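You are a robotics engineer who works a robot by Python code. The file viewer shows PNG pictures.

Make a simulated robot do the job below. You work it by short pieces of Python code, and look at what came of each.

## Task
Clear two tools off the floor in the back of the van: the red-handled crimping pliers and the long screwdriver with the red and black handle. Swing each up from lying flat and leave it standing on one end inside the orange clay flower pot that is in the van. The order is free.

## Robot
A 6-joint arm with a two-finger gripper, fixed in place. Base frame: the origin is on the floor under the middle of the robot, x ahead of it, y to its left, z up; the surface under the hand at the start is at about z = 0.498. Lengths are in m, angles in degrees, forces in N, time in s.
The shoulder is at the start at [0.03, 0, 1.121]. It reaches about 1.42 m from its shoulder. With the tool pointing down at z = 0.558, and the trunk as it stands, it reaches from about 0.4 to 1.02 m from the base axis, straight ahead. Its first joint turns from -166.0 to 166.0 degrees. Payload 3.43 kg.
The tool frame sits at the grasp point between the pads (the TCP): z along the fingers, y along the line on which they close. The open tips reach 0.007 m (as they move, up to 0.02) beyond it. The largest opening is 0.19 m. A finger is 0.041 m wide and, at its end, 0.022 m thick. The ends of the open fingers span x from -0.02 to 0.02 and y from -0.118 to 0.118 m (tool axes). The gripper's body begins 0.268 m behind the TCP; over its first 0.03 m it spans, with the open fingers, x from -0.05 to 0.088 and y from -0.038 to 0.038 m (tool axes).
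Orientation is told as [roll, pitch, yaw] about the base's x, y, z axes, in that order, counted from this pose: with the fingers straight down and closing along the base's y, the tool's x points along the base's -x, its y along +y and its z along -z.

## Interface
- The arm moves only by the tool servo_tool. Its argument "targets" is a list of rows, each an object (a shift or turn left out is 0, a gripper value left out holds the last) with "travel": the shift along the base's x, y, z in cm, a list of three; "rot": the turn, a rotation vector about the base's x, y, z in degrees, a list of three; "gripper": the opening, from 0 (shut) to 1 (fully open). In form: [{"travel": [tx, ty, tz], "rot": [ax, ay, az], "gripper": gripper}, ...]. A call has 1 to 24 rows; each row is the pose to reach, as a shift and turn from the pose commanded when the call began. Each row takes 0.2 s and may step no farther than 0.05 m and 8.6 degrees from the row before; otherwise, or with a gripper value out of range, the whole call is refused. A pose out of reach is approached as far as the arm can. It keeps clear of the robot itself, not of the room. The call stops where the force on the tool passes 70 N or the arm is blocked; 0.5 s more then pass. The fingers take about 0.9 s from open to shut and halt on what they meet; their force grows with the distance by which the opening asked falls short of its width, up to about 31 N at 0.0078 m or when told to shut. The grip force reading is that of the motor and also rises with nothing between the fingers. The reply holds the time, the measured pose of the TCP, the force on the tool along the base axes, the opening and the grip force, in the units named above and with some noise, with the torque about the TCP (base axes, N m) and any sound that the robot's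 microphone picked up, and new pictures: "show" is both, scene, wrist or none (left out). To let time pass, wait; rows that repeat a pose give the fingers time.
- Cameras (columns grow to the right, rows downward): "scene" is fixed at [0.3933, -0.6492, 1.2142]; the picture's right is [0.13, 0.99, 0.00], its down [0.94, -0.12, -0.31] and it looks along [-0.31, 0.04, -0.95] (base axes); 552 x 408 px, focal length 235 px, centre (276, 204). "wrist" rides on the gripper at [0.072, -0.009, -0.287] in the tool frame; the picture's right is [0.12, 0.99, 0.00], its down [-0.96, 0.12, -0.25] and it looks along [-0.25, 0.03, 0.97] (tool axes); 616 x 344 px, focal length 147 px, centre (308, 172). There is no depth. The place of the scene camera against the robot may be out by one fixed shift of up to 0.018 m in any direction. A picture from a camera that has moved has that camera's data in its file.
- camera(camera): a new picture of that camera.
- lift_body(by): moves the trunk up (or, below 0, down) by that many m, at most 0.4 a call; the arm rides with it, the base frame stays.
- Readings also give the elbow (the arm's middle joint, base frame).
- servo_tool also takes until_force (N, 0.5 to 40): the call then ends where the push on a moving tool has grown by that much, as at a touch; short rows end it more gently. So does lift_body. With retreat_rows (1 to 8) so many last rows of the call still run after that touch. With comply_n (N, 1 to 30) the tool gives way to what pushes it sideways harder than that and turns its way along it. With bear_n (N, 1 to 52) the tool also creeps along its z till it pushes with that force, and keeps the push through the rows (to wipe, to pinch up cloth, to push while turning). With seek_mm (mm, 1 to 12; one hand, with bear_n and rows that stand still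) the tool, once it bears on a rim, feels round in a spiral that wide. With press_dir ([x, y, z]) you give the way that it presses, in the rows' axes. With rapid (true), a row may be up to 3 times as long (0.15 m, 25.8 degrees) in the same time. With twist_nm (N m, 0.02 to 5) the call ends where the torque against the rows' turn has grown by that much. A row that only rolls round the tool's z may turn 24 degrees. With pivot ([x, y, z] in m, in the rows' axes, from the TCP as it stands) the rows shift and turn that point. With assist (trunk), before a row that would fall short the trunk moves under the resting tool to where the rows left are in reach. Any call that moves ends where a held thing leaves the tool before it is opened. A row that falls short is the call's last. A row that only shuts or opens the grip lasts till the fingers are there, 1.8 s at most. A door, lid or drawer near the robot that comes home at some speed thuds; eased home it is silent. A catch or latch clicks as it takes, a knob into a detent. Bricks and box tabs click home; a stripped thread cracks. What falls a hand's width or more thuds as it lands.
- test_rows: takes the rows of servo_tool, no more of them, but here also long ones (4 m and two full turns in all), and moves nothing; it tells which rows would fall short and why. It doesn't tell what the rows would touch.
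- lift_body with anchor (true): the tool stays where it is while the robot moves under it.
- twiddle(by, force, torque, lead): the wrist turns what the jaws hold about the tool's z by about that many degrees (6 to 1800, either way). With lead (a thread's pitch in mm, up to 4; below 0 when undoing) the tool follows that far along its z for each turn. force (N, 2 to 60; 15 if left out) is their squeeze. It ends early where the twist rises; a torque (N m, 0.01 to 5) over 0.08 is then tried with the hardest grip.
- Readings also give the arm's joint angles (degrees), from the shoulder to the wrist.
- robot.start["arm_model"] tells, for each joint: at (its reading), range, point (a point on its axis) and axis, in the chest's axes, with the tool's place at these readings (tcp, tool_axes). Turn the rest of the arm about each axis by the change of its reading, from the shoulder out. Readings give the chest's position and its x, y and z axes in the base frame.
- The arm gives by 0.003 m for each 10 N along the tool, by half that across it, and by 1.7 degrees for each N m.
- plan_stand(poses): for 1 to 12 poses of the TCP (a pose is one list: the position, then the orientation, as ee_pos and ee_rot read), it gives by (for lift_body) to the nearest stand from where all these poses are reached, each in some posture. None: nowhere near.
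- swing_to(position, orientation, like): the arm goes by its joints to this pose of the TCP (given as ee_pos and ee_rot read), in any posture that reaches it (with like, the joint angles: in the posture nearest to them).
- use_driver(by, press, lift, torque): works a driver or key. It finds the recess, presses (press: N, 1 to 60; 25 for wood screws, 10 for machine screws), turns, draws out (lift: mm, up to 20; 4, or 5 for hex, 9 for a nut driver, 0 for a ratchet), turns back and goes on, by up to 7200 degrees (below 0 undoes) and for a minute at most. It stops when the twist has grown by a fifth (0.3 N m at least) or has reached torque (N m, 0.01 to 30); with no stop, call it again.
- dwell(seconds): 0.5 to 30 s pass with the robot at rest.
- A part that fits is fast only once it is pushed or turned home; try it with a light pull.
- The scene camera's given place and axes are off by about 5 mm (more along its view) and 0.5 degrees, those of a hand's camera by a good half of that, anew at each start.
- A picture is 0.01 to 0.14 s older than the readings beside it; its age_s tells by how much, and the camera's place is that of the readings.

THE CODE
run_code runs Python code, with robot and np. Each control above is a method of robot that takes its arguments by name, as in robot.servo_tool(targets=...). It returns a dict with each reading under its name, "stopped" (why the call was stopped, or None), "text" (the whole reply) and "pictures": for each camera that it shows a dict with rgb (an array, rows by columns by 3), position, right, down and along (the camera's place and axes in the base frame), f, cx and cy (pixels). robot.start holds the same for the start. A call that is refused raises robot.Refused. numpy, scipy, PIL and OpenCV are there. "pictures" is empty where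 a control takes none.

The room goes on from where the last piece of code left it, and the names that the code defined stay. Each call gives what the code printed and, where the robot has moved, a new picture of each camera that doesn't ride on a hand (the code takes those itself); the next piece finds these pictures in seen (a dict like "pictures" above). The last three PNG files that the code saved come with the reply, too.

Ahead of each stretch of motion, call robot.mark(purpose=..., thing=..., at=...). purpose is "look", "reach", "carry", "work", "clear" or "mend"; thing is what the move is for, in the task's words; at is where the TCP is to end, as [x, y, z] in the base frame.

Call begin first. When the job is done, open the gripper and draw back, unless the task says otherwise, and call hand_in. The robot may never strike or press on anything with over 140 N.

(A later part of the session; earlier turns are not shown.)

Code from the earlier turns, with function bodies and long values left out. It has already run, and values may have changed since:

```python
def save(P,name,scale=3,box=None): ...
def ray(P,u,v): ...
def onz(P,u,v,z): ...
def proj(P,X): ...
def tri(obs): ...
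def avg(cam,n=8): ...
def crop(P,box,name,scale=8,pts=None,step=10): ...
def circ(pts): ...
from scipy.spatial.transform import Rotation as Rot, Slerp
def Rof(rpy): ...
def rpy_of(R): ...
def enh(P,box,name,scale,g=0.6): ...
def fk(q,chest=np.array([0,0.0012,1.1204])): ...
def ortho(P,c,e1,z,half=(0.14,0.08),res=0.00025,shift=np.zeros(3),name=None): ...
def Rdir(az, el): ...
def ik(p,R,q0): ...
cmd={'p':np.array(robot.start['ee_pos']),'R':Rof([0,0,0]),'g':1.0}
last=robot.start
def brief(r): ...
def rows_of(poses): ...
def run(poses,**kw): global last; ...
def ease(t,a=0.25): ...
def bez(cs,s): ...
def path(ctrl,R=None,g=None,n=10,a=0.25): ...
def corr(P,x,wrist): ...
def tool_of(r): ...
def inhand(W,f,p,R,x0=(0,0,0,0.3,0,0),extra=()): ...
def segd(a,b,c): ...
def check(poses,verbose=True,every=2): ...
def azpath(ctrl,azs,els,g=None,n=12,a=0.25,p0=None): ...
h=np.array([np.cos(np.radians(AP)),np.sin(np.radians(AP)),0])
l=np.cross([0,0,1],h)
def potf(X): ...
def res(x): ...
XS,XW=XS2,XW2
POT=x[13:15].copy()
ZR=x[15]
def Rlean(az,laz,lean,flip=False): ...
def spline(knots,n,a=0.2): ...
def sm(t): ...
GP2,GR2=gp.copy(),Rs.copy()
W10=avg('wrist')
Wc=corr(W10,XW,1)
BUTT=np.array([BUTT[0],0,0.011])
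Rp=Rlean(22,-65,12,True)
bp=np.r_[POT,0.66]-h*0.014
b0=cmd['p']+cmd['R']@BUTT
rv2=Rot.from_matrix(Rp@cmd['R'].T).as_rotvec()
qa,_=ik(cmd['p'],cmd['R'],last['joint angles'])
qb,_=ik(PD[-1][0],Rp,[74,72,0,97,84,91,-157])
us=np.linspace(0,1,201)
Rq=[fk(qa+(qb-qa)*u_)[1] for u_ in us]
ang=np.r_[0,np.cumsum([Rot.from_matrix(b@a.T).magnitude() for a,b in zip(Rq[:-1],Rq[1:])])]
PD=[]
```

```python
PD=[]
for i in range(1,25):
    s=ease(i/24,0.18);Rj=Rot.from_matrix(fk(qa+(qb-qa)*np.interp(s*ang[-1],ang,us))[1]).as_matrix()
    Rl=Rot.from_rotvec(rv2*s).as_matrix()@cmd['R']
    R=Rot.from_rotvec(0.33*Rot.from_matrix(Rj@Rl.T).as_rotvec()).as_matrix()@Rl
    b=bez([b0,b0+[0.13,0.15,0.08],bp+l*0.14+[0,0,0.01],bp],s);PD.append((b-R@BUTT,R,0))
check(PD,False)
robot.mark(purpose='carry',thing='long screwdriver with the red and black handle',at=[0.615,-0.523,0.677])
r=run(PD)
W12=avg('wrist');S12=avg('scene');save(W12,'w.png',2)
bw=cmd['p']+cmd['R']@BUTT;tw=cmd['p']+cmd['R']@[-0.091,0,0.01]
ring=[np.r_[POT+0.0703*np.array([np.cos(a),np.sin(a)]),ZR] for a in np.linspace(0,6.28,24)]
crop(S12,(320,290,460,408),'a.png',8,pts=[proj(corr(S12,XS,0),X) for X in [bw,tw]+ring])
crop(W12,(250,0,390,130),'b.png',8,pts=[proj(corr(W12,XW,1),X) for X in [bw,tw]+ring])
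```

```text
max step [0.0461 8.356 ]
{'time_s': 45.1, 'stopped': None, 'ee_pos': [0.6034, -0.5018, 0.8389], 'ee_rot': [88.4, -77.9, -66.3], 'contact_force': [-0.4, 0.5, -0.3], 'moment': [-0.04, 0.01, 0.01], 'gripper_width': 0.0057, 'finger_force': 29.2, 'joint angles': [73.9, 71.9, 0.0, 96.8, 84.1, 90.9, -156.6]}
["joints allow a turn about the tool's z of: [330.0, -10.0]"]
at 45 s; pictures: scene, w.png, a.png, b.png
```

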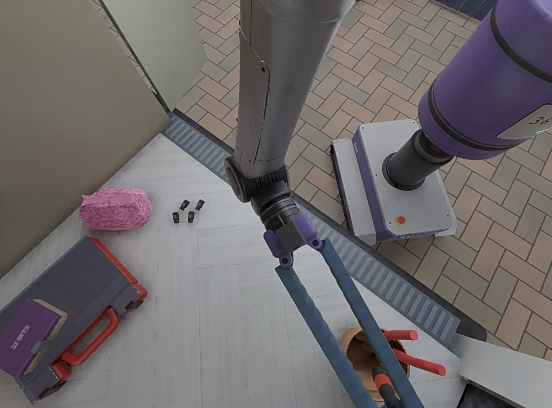

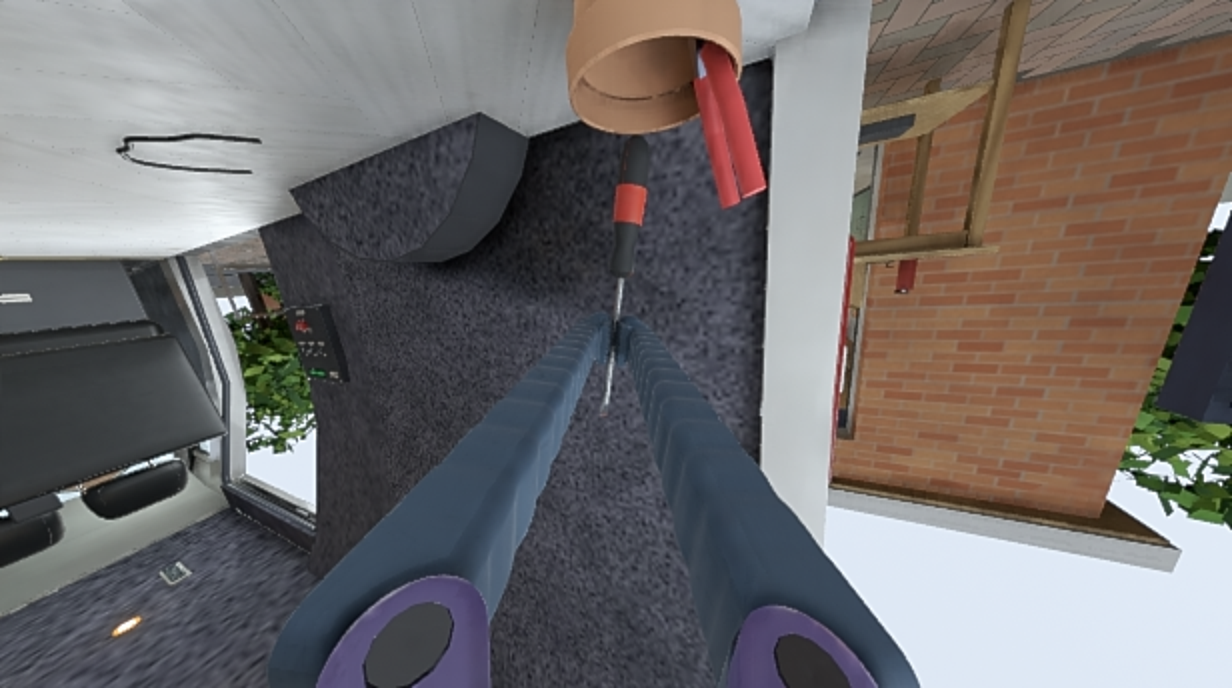

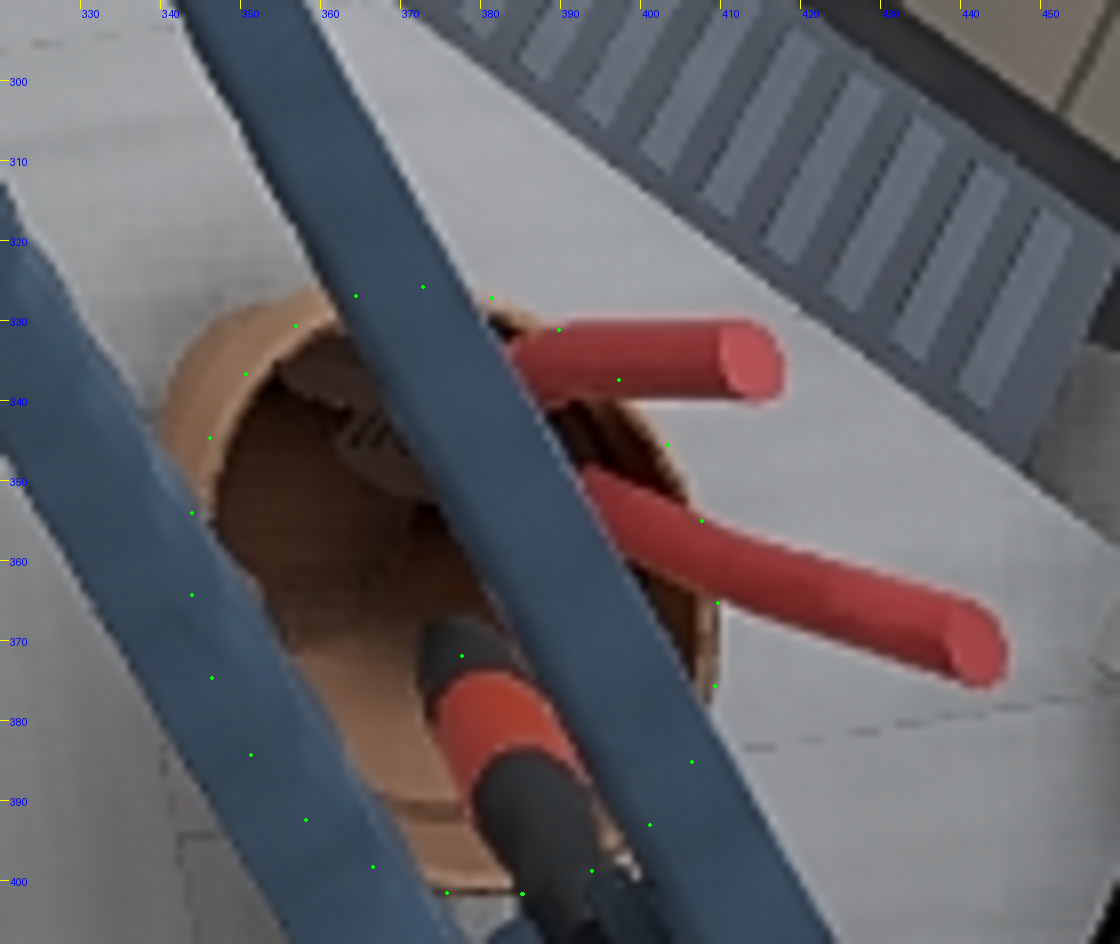

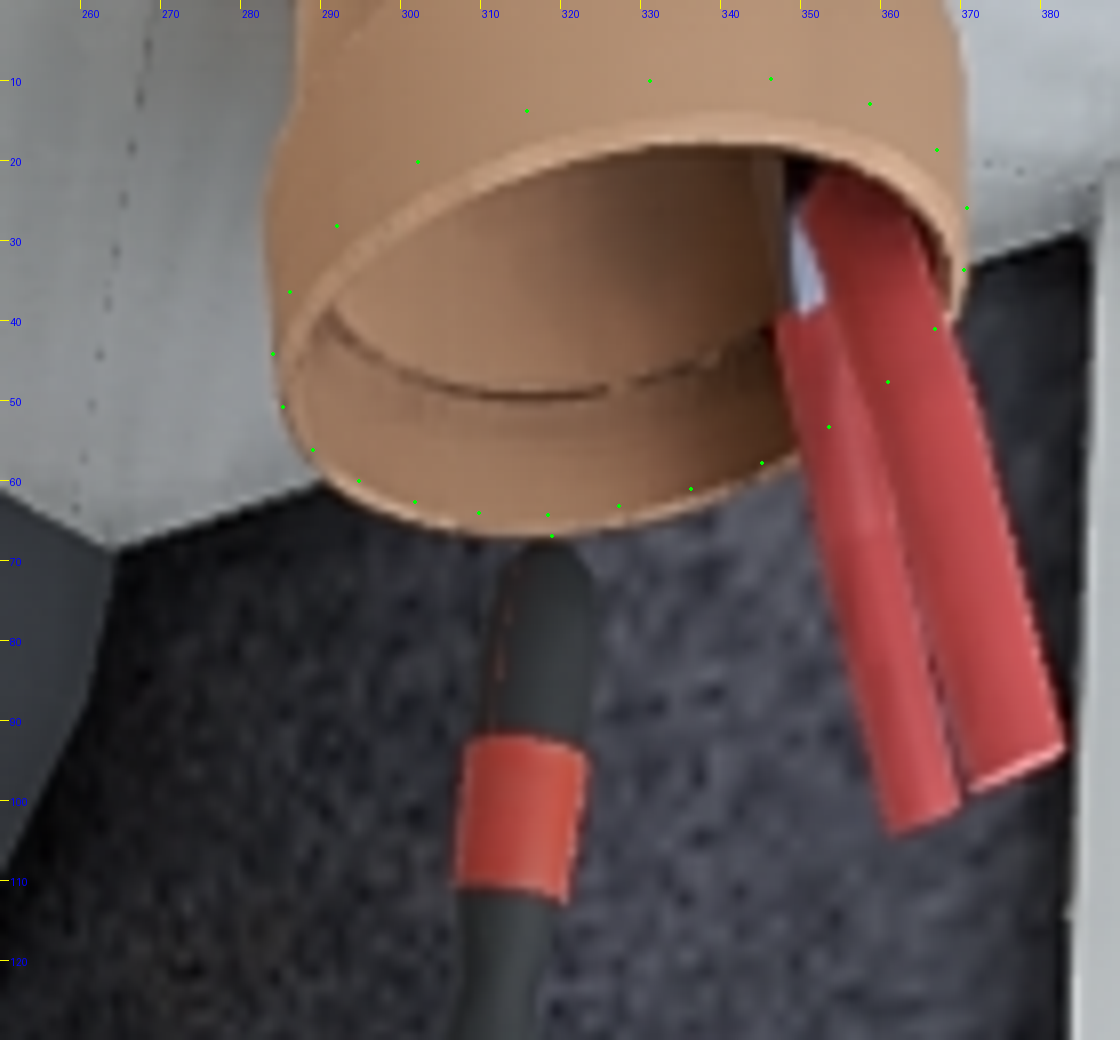

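```python
BUTT=np.array([0.183,-0.001,0.011])
Rf2=Rlean(22,-65,20.3,True);bf=np.r_[POT,0.506]-h*0.0085
pf2=bf-Rf2@BUTT
P=path([(cmd['p']+pf2)/2+h*0.004,pf2+[0,0,0.013]],Rf2,n=12);check(P,every=4)
robot.mark(purpose='carry',thing='long screwdriver with the red and black handle',at=pf2.tolist())
r=run(P)
if np.linalg.norm(np.array(r['contact_force'])-[0,0,-1])<2:
    r=run([(pf2+[0,0,dz],Rf2,0) for dz in [0.011,0.009,0.007]+list(np.arange(0.0055,-0.009,-0.0012))],until_force=2.0)
W13=avg('wrist');S13=avg('scene')
crop(S13,(310,290,460,408),'a.png',8);crop(W13,(250,40,410,220),'b.png',6)
```

```text
[ 0.604 -0.503  0.836] [  74.   72.   96.   84.   91. -156.] el [ 0.18 -0.53  1.25] wr [ 0.22 -0.66  0.84] cam 0.212 0.0
[ 0.607 -0.507  0.779] [  74.   78.   91.   84.   90. -154.] el [ 0.19 -0.54  1.2 ] wr [ 0.22 -0.66  0.78] cam 0.223 0.0
[ 0.61  -0.516  0.714] [  74.   84.   84.   84.   90. -150.] el [ 0.19 -0.55  1.13] wr [ 0.23 -0.67  0.72] cam 0.239 0.0
[ 0.612 -0.52   0.691] [  74.   87.   81.   84.   90. -148.] el [ 0.19 -0.55  1.11] wr [ 0.23 -0.68  0.7 ] cam 0.247 0.0
max step [0.0173 0.9223]
{'time_s': 47.8, 'stopped': None, 'ee_pos': [0.6124, -0.5203, 0.6914], 'ee_rot': [86.0, -69.3, -64.6], 'contact_force': [0.0, 1.8, -1.1], 'moment': [0.11, 0.01, 0.11], 'gripper_width': 0.0057, 'finger_force': 29.2, 'joint angles': [73.8, 86.1, 0.0, 82.3, 84.3, 89.8, -148.0]}
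["joints allow a turn about the tool's z of: [320.0, -20.0]"]
{'time_s': 49.3, 'stopped': "stopped in row 5: the force on the tool changed by as much as was asked; the commanded pose now lies on the row's line, as far along as the tool got", 'ee_pos': [0.6136, -0.52, 0.6856], 'ee_rot': [86.2, -69.6, -64.5], 'contact_force': [-0.7, 1.4, -1.3], 'moment': [0.02, 0.01, 0.03], 'gripper_width': 0.0057, 'finger_force': 29.3, 'joint angles': [73.7, 86.7, 0.0, 81.7, 84.4, 89.8, -148.1]}
["joints allow a turn about the tool's z of: [320.0, -20.0]", "stopped in row 5: the force on the tool changed by as much as was asked; the commanded pose now lies on the row's line, as far along as the tool got"]
at 49 s; pictures: scene, a.png, b.png
```

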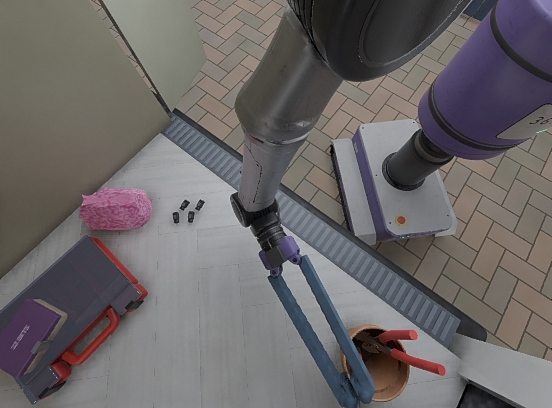

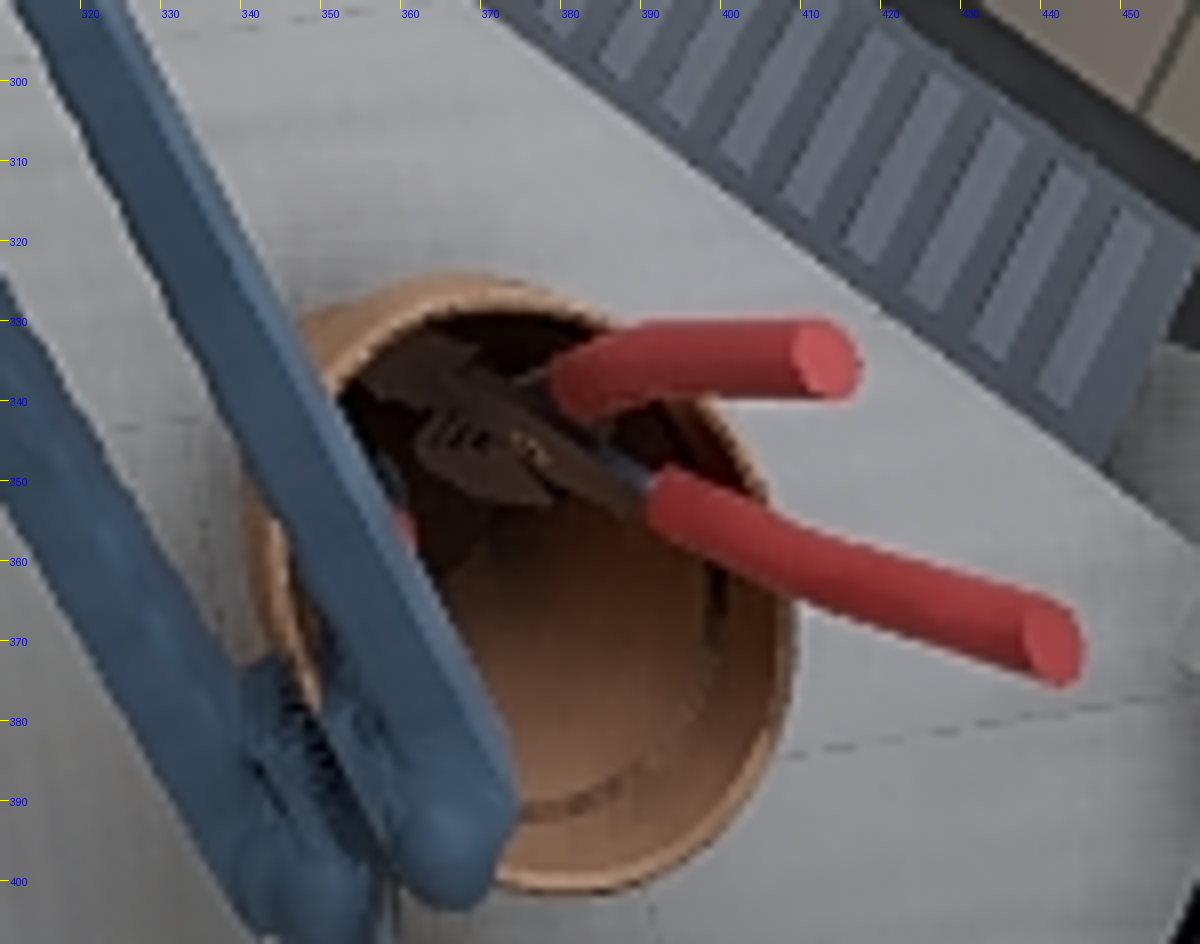

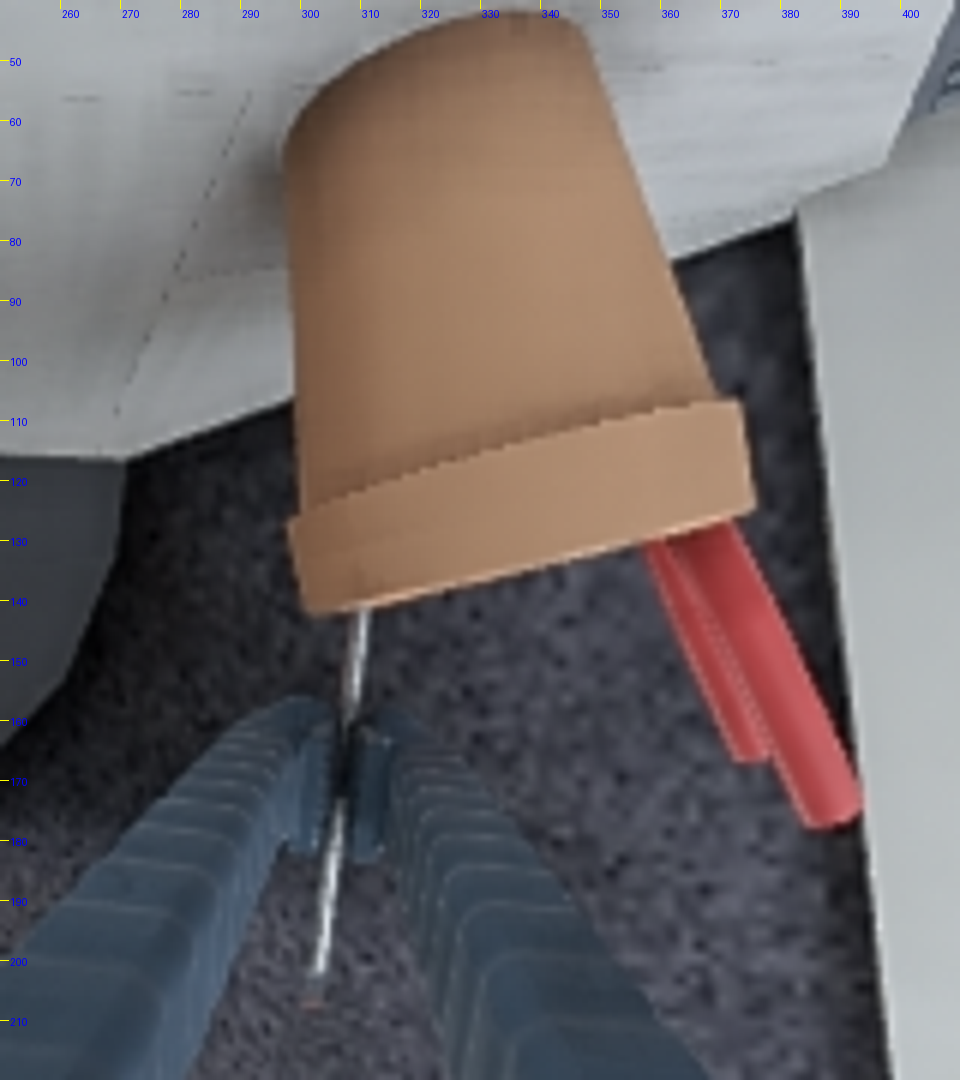

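```python
cmd['R']=Rf2;cmd['p']=np.array([pf2[0],pf2[1],0.6853]);p0=cmd['p'].copy()
P=[(p0+h*min(0.0045,0.002+0.0006*i)+[0,0,-0.0005-0.0012*i],Rf2,0) for i in range(12)]
robot.mark(purpose='carry',thing='long screwdriver with the red and black handle',at=(pf2+h*0.0045).tolist())
r=run(P,until_force=2.5)
print('butt',potf(np.array(r['ee_pos'])+Rof(r['ee_rot'])@BUTT))
W13=avg('wrist');S13=avg('scene')
crop(S13,(310,290,460,408),'a.png',8);crop(W13,(250,40,410,220),'b.png',6)
```

```text
{'time_s': 51.2, 'stopped': "stopped in row 7: the force on the tool changed by as much as was asked; the commanded pose now lies on the row's line, as far along as the tool got", 'ee_pos': [0.6102, -0.5159, 0.68], 'ee_rot': [86.2, -69.7, -64.4], 'contact_force': [0.5, -0.8, 1.4], 'moment': [-0.03, -0.03, -0.01], 'gripper_width': 0.0057, 'finger_force': 29.1, 'joint angles': [73.7, 87.3, 0.0, 81.4, 84.0, 89.9, -148.5]}
["joints allow a turn about the tool's z of: [320.0, -20.0]", "stopped in row 7: the force on the tool changed by as much as was asked; the commanded pose now lies on the row's line, as far along as the tool got"]
butt [-0.0042  0.0009  0.5078]
at 51 s; pictures: scene, a.png, b.png
```

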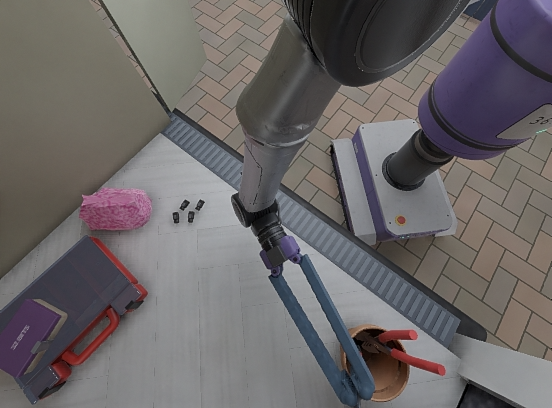

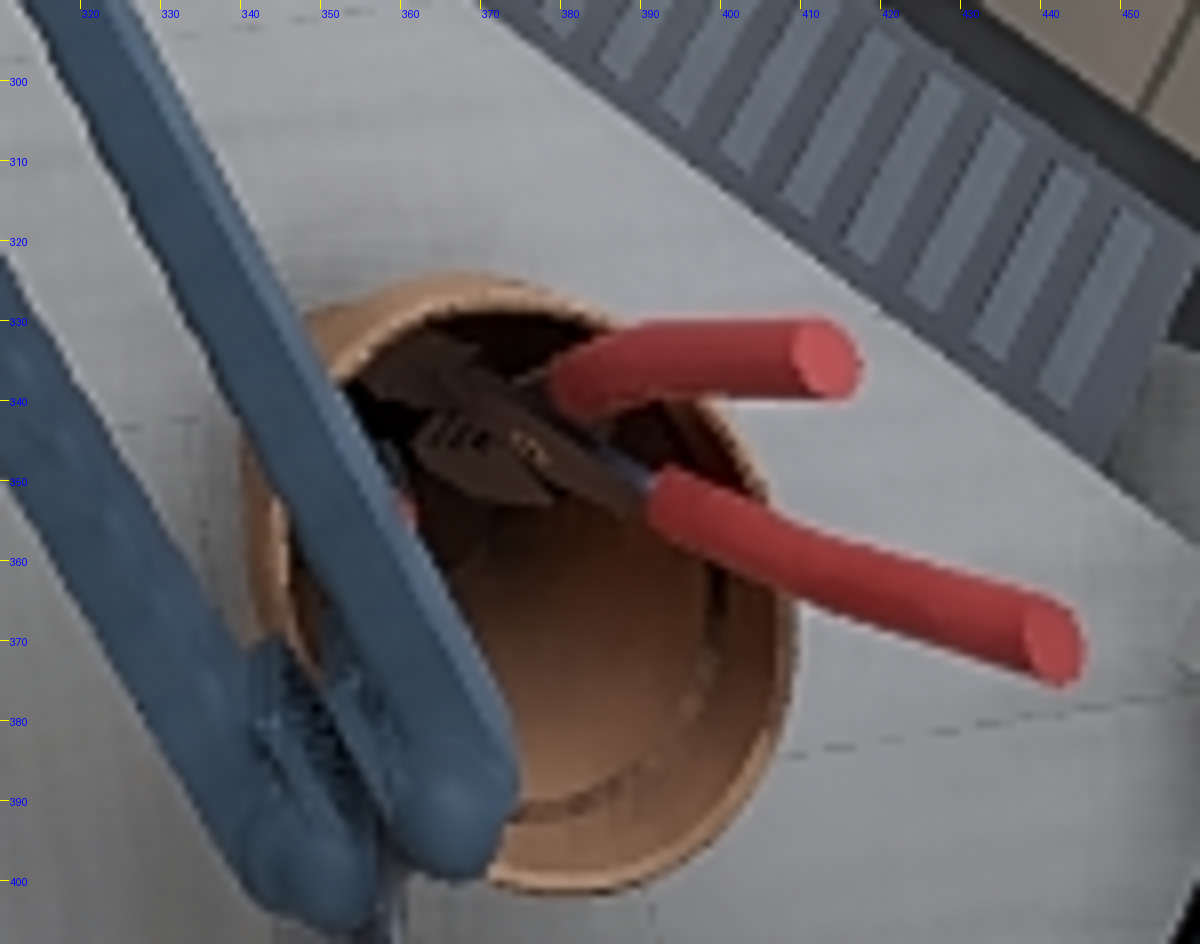

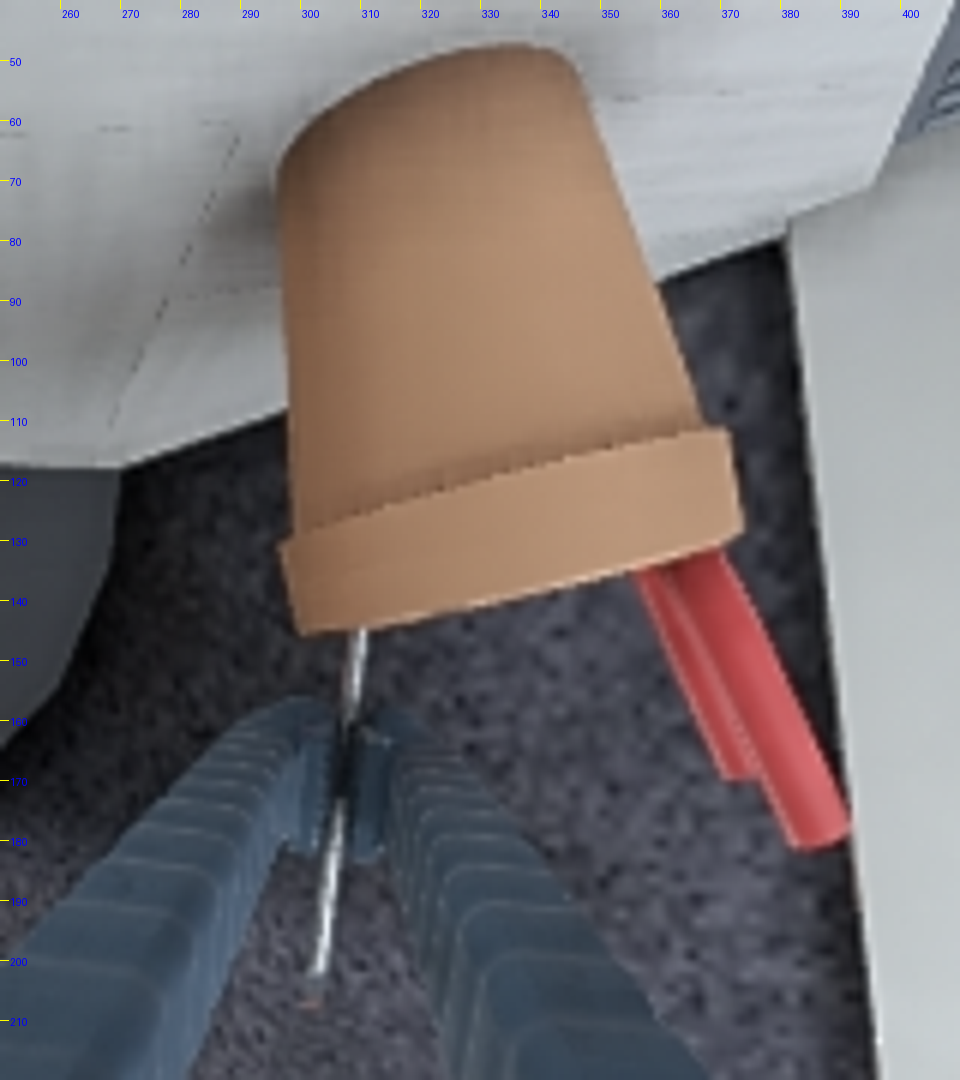

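```python
cmd['R']=Rf2
robot.mark(purpose='clear',thing='long screwdriver with the red and black handle',at=cmd['p'].tolist())
r=run([(cmd['p'].copy(),Rf2,g) for g in (0.065,0.10,0.14,0.19)])
W14=avg('wrist');S14=avg('scene')
crop(S14,(310,290,460,408),'a.png',8);crop(W14,(250,40,410,220),'b.png',6)
```

```text
{'time_s': 53.4, 'stopped': None, 'ee_pos': [0.6107, -0.5158, 0.6785], 'ee_rot': [86.7, -69.8, -64.9], 'contact_force': [0.9, 0.0, -0.1], 'moment': [-0.01, 0.02, 0.03], 'gripper_width': 0.0359, 'finger_force': 0.0, 'joint angles': [73.8, 87.4, 0.0, 81.4, 84.1, 90.0, -148.7]}
['mean force: [0.01, 0.02, 0.15]', "joints allow a turn about the tool's z of: [320.0, -20.0]"]
at 53 s; pictures: scene, a.png, b.png
```

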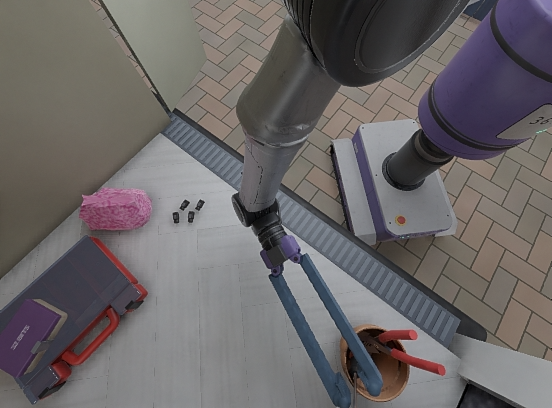

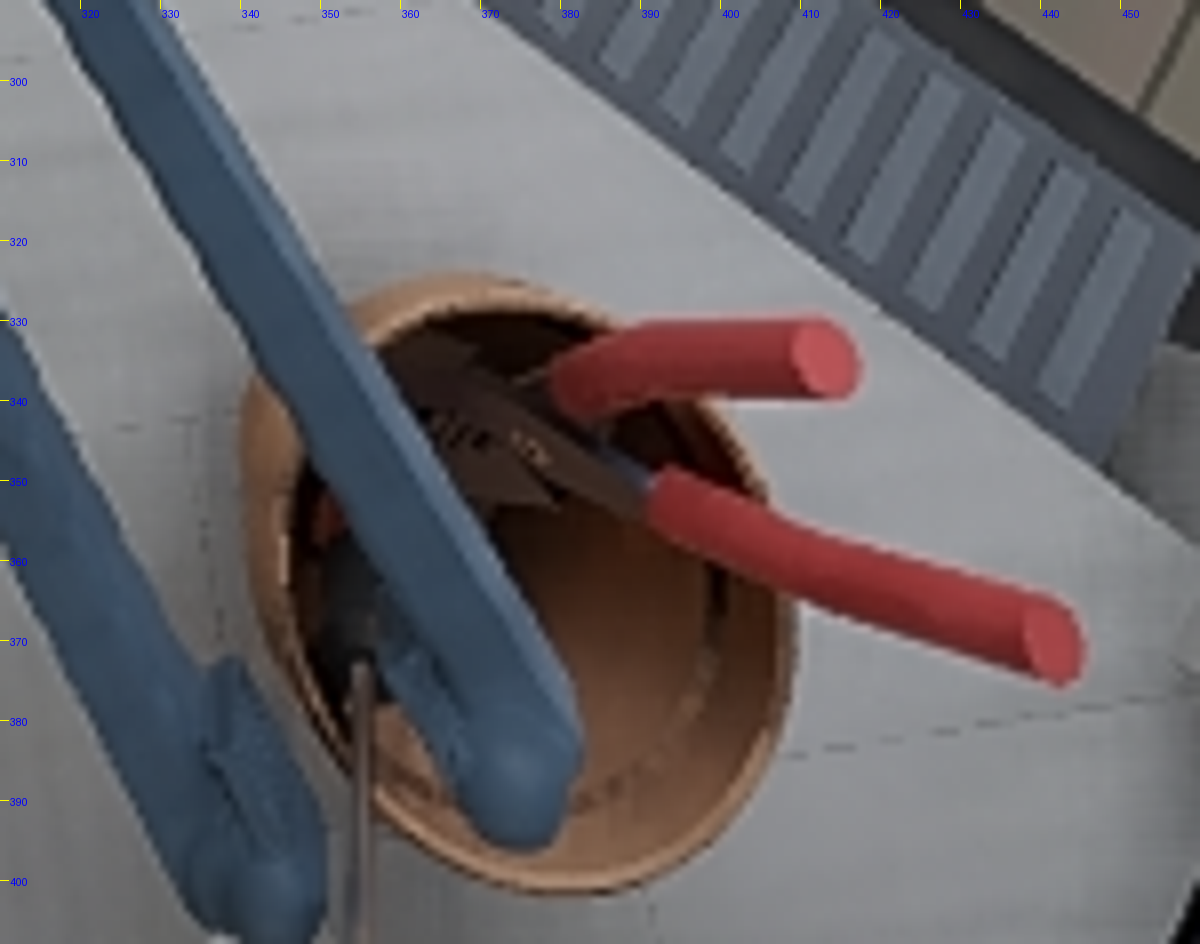

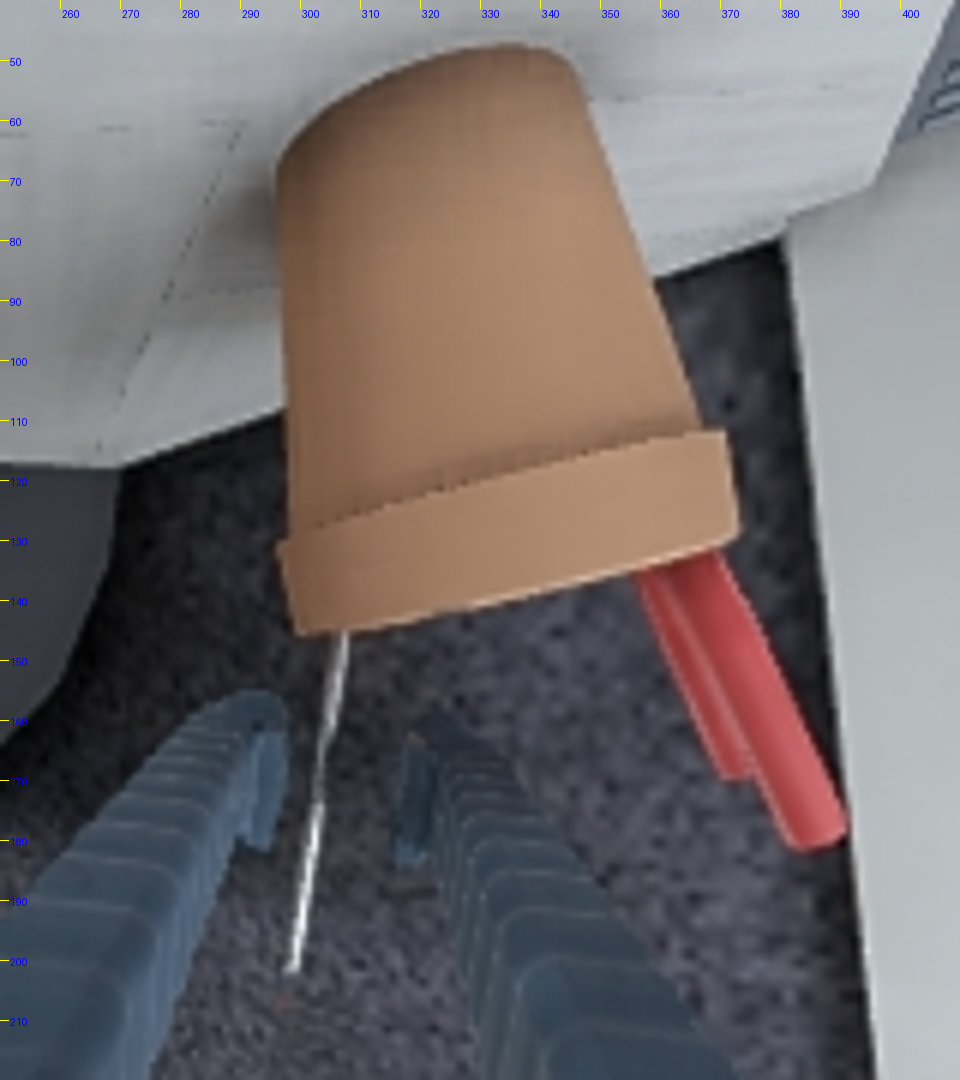

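```python
p0=cmd['p'].copy();zt=Rf2[:,2];end=p0-zt*0.18+[0,0,0.10]
P=path([p0-zt*0.08-Rf2[:,0]*0.015,end],n=10)
P=[(p,R,0.19+0.81*sm(((p0-p)@zt-0.05)/0.13)) for p,R,g in P]
check(P,every=5)
robot.mark(purpose='clear',thing='long screwdriver with the red and black handle',at=end.tolist())
r=run(P)
W15=avg('wrist');S15=avg('scene')
crop(S15,(310,290,460,408),'a.png',8);crop(W15,(250,60,390,220),'b.png',6)
```

```text
[ 0.606 -0.518  0.681] [  74.   88.   81.   84.   90. -148.] el [ 0.19 -0.55  1.1 ] wr [ 0.22 -0.67  0.69] cam 0.254 0.0
[ 0.51  -0.559  0.729] [  82.   83.   82.   76.   92. -146.] el [ 0.11 -0.57  1.14] wr [ 0.13 -0.71  0.74] cam 0.308 0.0
[ 0.443 -0.583  0.783] [  88.   79.   84.   71.   95. -143.] el [ 0.05 -0.57  1.19] wr [ 0.06 -0.74  0.79] cam 0.351 0.0
max step [0.0311 0.    ]
{'time_s': 55.9, 'stopped': None, 'ee_pos': [0.444, -0.5828, 0.7851], 'ee_rot': [86.8, -69.5, -65.0], 'contact_force': [0.1, -0.5, -0.5], 'moment': [0.03, 0.01, 0.04], 'gripper_width': 0.1893, 'finger_force': 0.1, 'joint angles': [87.7, 78.4, 0.0, 84.1, 70.8, 94.7, -143.1]}
["joints allow a turn about the tool's z of: [310.0, -30.0]"]
at 56 s; pictures: scene, a.png, b.png
```

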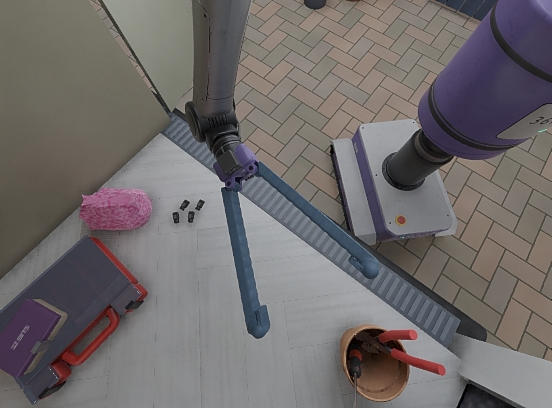

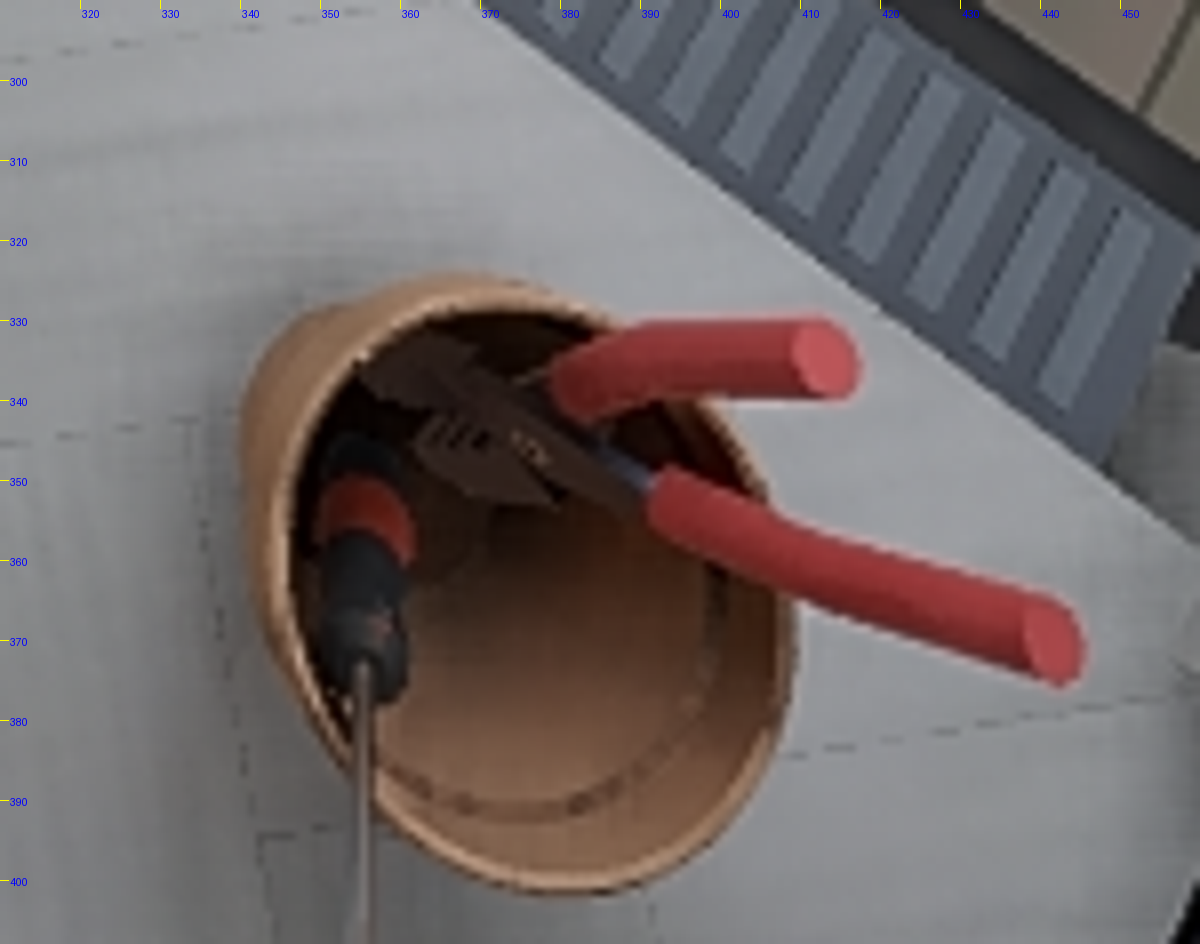

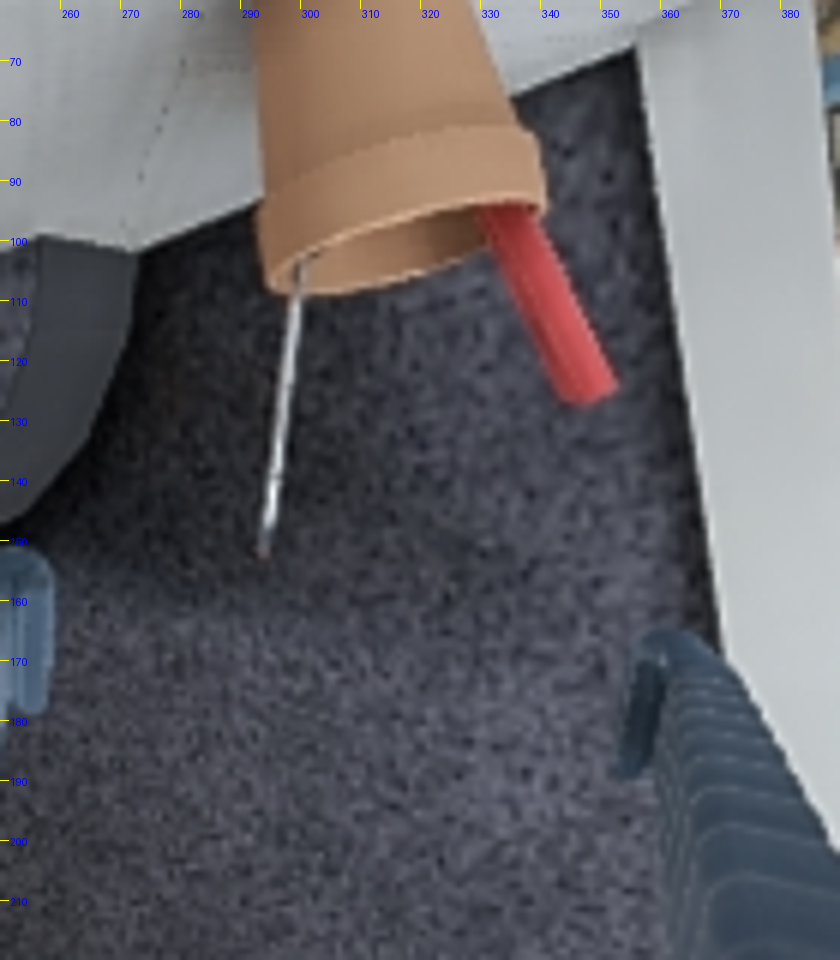

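Request:
hand_in()

```text
Handed in.
```

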